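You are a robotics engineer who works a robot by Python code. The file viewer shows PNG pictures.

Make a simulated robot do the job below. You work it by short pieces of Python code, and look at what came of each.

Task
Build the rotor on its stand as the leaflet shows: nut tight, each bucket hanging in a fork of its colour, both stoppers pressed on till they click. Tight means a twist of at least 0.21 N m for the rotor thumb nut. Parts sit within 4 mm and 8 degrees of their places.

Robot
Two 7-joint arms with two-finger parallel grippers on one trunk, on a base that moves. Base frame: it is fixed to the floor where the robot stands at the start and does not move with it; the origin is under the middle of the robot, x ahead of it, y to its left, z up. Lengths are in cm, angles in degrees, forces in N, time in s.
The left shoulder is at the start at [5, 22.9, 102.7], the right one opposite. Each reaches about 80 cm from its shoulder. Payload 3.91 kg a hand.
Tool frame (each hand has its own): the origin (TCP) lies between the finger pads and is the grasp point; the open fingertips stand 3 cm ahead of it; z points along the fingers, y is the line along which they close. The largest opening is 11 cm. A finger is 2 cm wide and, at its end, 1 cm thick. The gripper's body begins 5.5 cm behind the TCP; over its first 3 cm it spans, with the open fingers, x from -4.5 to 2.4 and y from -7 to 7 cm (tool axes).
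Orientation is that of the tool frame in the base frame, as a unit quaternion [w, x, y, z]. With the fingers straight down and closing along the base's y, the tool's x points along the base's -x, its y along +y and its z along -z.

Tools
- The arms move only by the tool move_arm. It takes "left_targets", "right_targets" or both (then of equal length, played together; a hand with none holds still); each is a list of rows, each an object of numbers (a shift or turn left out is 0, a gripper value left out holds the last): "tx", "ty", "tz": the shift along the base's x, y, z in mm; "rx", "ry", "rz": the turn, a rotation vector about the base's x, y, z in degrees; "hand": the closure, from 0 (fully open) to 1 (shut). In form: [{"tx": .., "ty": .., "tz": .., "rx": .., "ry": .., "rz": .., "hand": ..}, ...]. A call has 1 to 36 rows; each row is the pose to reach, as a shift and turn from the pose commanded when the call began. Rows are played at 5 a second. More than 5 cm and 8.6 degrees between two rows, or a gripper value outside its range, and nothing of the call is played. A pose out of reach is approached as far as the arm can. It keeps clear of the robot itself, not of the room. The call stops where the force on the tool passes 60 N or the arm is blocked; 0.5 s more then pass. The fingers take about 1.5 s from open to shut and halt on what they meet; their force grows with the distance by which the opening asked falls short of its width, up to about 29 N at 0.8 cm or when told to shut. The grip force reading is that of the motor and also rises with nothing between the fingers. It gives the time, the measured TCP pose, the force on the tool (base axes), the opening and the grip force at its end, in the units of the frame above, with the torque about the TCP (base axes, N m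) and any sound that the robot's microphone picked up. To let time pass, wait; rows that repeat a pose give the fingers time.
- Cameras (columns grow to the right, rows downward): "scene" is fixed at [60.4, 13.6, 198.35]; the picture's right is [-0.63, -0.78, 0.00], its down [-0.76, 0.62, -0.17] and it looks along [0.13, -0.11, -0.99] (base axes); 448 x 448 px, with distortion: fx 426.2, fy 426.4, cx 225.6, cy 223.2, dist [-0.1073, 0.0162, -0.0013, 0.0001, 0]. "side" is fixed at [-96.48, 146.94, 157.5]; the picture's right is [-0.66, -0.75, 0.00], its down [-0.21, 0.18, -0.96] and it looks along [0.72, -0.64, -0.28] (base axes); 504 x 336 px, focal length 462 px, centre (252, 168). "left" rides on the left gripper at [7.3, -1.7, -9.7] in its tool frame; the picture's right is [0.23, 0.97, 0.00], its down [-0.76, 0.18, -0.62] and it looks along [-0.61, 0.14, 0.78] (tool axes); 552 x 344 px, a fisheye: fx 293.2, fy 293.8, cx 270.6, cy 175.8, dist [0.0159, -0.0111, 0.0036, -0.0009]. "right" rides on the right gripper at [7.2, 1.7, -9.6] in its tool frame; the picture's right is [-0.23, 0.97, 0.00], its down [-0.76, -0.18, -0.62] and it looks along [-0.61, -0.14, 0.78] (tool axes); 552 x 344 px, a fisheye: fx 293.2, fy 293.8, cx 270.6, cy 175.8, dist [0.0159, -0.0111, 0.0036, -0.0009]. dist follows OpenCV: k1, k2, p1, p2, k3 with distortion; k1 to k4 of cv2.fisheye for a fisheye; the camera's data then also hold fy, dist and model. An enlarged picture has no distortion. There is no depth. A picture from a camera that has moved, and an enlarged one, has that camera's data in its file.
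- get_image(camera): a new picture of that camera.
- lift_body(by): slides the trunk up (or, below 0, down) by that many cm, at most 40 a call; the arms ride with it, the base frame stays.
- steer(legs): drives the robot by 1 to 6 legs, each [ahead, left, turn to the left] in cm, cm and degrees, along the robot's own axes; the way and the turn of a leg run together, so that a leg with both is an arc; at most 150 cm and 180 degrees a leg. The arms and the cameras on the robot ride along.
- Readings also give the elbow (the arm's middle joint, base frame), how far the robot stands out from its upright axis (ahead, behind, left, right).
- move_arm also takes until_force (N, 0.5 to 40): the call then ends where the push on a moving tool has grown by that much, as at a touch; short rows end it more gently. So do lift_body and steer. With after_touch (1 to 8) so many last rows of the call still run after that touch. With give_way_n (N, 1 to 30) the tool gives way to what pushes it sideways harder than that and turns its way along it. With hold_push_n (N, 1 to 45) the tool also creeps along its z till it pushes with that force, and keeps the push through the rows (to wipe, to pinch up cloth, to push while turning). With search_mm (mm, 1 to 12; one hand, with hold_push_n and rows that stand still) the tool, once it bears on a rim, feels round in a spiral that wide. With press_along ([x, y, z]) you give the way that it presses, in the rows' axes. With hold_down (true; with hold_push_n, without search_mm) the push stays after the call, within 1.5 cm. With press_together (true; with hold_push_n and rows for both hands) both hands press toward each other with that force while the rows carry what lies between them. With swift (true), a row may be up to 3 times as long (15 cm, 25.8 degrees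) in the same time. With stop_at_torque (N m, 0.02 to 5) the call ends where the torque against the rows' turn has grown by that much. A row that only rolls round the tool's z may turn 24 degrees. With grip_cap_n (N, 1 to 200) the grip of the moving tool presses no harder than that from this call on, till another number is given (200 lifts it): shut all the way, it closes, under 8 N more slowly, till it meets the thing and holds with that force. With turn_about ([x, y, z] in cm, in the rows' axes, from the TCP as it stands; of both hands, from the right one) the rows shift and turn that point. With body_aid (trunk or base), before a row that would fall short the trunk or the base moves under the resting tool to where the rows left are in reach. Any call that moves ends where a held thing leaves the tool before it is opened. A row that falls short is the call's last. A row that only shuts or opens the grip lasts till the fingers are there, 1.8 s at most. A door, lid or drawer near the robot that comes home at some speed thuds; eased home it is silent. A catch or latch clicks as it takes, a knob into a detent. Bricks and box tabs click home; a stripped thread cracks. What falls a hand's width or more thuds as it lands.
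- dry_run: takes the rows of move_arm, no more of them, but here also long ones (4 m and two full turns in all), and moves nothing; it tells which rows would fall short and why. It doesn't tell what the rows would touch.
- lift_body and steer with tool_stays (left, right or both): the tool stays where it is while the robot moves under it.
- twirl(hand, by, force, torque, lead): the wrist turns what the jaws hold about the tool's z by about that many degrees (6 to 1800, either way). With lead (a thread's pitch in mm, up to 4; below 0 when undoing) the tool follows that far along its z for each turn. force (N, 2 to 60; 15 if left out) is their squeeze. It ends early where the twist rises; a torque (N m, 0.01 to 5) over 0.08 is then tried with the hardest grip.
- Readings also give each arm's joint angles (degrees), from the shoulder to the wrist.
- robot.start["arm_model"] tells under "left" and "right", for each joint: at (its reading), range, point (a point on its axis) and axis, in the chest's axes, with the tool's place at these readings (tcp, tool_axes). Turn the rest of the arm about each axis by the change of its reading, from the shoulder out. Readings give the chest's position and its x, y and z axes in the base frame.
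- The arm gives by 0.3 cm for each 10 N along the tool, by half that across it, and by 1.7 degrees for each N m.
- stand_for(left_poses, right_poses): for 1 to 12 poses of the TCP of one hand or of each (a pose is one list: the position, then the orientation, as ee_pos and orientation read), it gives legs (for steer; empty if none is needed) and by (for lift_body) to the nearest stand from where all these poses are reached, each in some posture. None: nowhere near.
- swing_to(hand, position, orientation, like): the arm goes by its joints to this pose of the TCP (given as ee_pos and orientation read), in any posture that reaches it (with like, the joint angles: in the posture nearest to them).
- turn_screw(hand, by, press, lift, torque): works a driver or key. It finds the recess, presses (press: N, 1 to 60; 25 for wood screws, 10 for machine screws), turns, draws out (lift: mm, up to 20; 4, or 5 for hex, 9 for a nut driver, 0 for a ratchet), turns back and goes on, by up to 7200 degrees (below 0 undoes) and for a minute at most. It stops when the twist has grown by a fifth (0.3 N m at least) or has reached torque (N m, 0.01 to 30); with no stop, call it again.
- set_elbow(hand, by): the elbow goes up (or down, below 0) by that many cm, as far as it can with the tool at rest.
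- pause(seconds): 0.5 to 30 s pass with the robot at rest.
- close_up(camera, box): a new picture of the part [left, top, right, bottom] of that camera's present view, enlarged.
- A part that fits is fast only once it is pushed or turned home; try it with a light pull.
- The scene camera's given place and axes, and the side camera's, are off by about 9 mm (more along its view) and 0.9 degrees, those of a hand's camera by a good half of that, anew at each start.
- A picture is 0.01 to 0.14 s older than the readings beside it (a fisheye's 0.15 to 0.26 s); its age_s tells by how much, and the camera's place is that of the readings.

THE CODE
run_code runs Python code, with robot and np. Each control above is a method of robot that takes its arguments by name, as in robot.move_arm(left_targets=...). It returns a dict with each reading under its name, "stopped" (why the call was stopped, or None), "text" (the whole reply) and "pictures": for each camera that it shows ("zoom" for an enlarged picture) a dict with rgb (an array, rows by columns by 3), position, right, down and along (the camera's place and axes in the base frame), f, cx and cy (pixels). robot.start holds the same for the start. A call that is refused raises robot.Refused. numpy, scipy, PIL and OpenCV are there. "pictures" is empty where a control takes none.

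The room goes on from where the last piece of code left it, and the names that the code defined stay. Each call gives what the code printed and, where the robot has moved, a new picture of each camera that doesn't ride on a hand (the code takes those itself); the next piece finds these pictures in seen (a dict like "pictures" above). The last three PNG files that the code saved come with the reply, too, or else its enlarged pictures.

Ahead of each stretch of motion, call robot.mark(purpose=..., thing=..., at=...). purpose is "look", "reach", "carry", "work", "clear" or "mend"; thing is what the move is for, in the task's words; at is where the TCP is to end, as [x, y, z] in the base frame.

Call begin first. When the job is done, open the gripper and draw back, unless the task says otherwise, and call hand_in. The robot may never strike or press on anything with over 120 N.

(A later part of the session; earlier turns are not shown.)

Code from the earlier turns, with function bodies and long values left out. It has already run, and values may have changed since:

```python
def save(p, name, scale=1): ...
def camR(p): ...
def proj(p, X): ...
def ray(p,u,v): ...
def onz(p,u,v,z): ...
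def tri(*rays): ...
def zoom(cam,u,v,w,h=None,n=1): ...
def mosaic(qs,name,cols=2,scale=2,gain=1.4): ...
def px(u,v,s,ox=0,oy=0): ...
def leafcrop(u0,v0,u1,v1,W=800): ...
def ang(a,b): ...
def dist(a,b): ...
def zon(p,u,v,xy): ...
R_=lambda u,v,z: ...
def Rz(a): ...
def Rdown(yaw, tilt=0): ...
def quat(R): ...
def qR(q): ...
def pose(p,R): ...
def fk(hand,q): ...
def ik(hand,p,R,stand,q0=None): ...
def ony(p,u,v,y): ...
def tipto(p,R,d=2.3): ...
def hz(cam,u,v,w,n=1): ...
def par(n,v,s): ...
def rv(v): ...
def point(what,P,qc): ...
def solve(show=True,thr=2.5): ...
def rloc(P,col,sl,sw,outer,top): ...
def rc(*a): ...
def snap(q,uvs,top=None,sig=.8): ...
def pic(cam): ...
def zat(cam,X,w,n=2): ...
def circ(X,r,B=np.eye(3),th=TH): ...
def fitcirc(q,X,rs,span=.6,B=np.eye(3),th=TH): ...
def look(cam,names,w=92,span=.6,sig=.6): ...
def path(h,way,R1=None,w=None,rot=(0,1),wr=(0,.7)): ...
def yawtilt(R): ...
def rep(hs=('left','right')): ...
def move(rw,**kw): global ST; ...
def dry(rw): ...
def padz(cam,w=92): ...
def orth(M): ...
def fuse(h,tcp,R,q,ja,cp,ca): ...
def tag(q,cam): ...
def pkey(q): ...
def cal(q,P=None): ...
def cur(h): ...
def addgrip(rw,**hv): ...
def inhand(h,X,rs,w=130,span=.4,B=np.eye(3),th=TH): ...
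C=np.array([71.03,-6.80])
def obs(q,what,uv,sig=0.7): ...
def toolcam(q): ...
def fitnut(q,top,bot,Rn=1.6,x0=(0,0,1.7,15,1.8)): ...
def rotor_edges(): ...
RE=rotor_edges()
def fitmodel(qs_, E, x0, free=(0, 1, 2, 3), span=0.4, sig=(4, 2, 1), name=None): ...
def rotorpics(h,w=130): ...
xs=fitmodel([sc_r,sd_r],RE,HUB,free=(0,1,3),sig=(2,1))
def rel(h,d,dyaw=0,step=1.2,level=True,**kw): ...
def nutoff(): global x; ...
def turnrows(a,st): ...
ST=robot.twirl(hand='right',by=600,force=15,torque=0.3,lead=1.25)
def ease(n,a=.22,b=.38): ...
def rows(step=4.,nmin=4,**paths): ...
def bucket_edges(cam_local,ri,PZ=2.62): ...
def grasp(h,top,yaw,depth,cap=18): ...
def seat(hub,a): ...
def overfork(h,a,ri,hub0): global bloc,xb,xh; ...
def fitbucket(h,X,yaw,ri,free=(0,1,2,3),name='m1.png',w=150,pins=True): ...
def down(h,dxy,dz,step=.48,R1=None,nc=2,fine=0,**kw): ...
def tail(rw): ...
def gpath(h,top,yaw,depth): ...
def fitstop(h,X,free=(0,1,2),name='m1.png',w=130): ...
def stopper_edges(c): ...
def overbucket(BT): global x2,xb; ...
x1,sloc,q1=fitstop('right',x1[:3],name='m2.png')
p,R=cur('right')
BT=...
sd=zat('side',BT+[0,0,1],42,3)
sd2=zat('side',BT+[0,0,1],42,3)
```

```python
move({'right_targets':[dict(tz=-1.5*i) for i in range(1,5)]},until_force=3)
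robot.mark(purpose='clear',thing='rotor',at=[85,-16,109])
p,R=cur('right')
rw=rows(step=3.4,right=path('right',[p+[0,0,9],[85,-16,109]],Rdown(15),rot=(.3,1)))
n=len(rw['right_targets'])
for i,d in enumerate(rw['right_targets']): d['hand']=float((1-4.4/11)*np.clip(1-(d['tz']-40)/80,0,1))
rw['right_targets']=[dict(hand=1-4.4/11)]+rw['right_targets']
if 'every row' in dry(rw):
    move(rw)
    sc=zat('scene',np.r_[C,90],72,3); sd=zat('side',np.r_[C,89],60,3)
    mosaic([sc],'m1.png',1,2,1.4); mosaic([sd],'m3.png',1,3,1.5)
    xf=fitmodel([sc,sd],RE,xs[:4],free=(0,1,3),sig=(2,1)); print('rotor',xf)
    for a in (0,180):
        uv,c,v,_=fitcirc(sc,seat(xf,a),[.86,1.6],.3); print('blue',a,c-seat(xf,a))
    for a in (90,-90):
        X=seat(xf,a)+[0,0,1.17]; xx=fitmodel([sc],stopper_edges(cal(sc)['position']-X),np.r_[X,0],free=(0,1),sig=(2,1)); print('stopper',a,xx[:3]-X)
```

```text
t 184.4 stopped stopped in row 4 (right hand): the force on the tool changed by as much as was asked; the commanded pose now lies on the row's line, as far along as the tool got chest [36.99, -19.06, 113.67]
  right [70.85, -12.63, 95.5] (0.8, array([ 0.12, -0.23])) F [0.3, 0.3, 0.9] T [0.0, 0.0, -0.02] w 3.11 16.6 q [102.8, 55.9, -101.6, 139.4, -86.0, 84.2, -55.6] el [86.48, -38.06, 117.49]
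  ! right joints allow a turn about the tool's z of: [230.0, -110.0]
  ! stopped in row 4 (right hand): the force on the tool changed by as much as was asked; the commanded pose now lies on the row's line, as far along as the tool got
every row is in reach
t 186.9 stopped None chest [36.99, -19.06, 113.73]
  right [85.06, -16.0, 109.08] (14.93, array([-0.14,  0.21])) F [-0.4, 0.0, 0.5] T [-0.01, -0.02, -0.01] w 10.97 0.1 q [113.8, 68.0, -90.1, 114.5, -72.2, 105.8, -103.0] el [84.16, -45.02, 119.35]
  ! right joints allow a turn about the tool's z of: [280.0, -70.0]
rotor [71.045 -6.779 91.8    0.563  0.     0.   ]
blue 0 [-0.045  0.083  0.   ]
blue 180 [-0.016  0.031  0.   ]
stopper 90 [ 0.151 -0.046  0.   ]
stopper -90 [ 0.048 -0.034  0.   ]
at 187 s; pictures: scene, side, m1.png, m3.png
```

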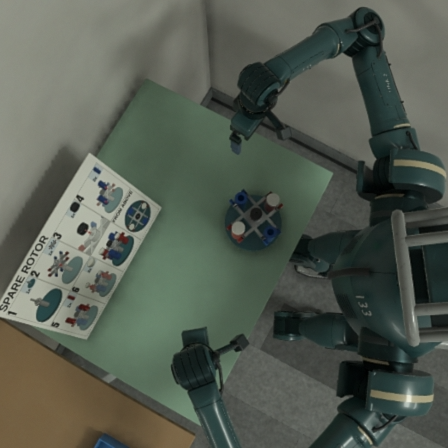

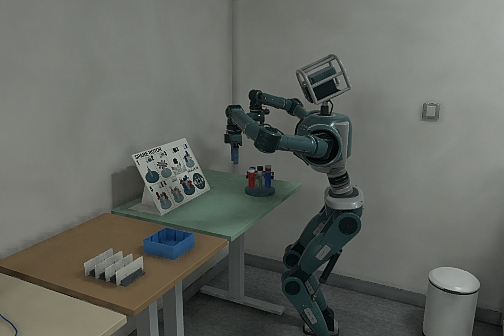

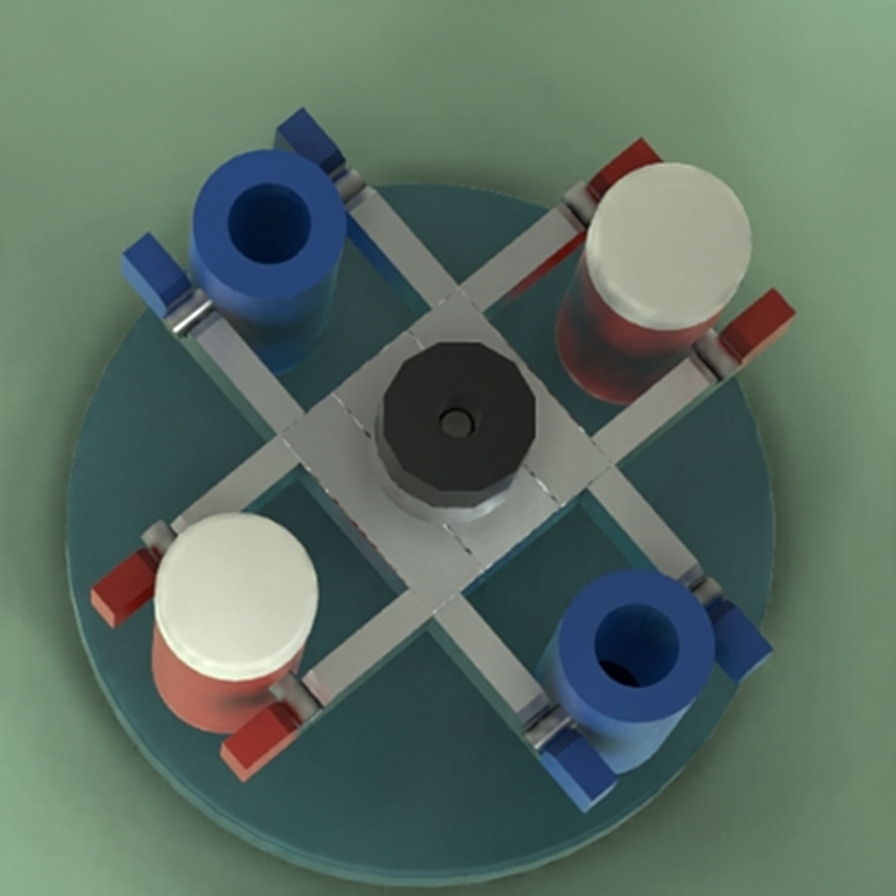

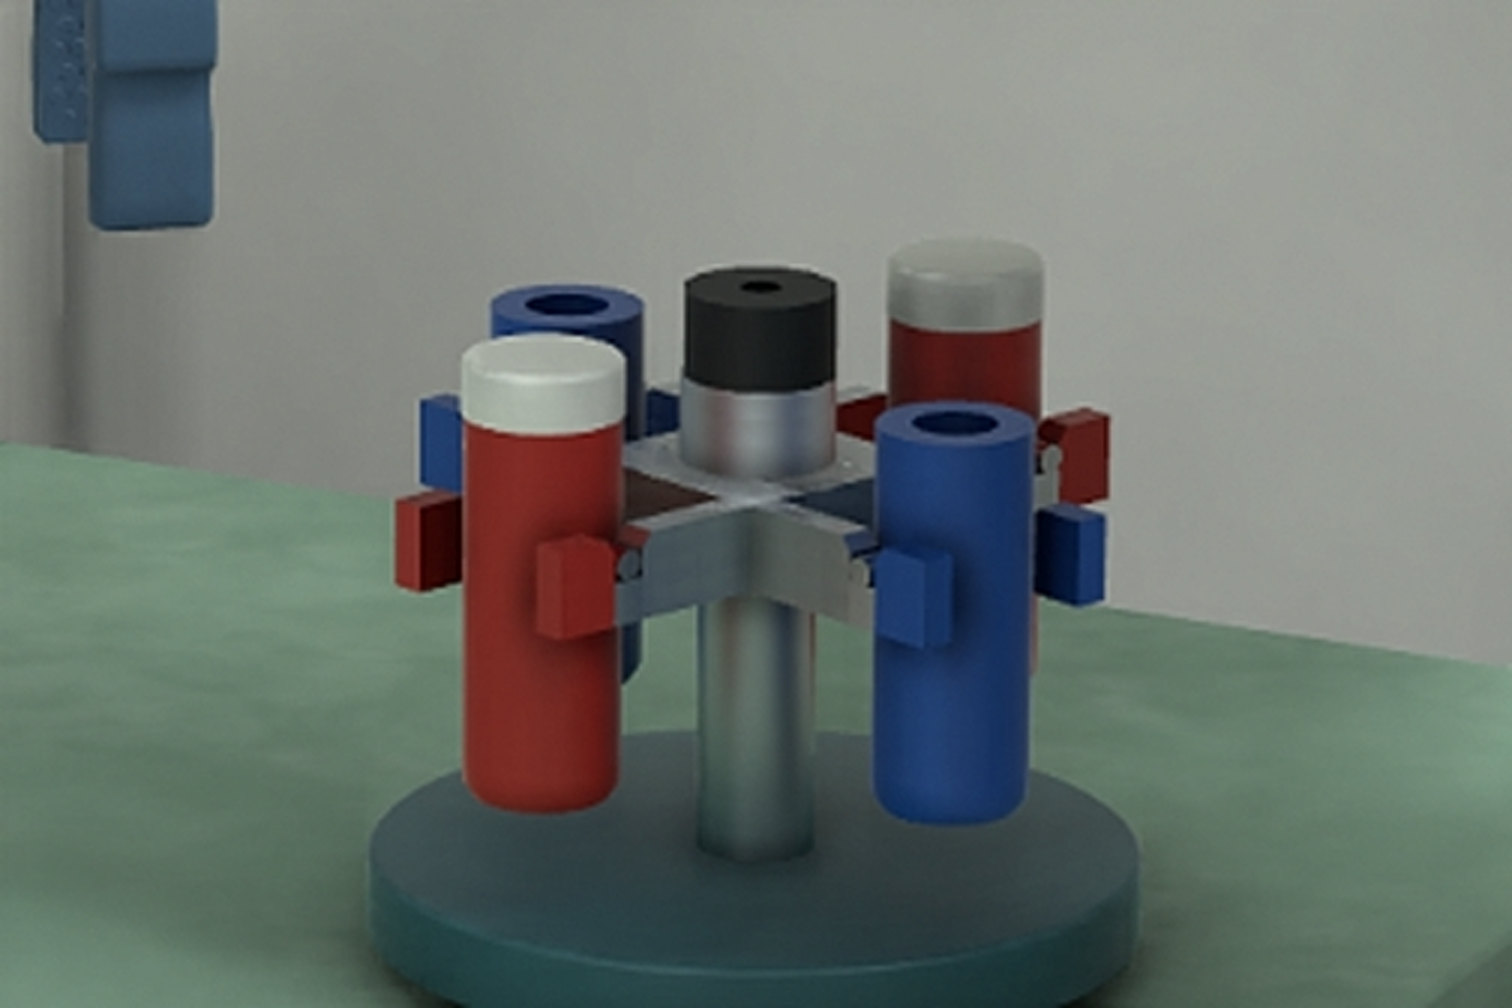

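Request:
hand_in()

```text
Handed in.
```

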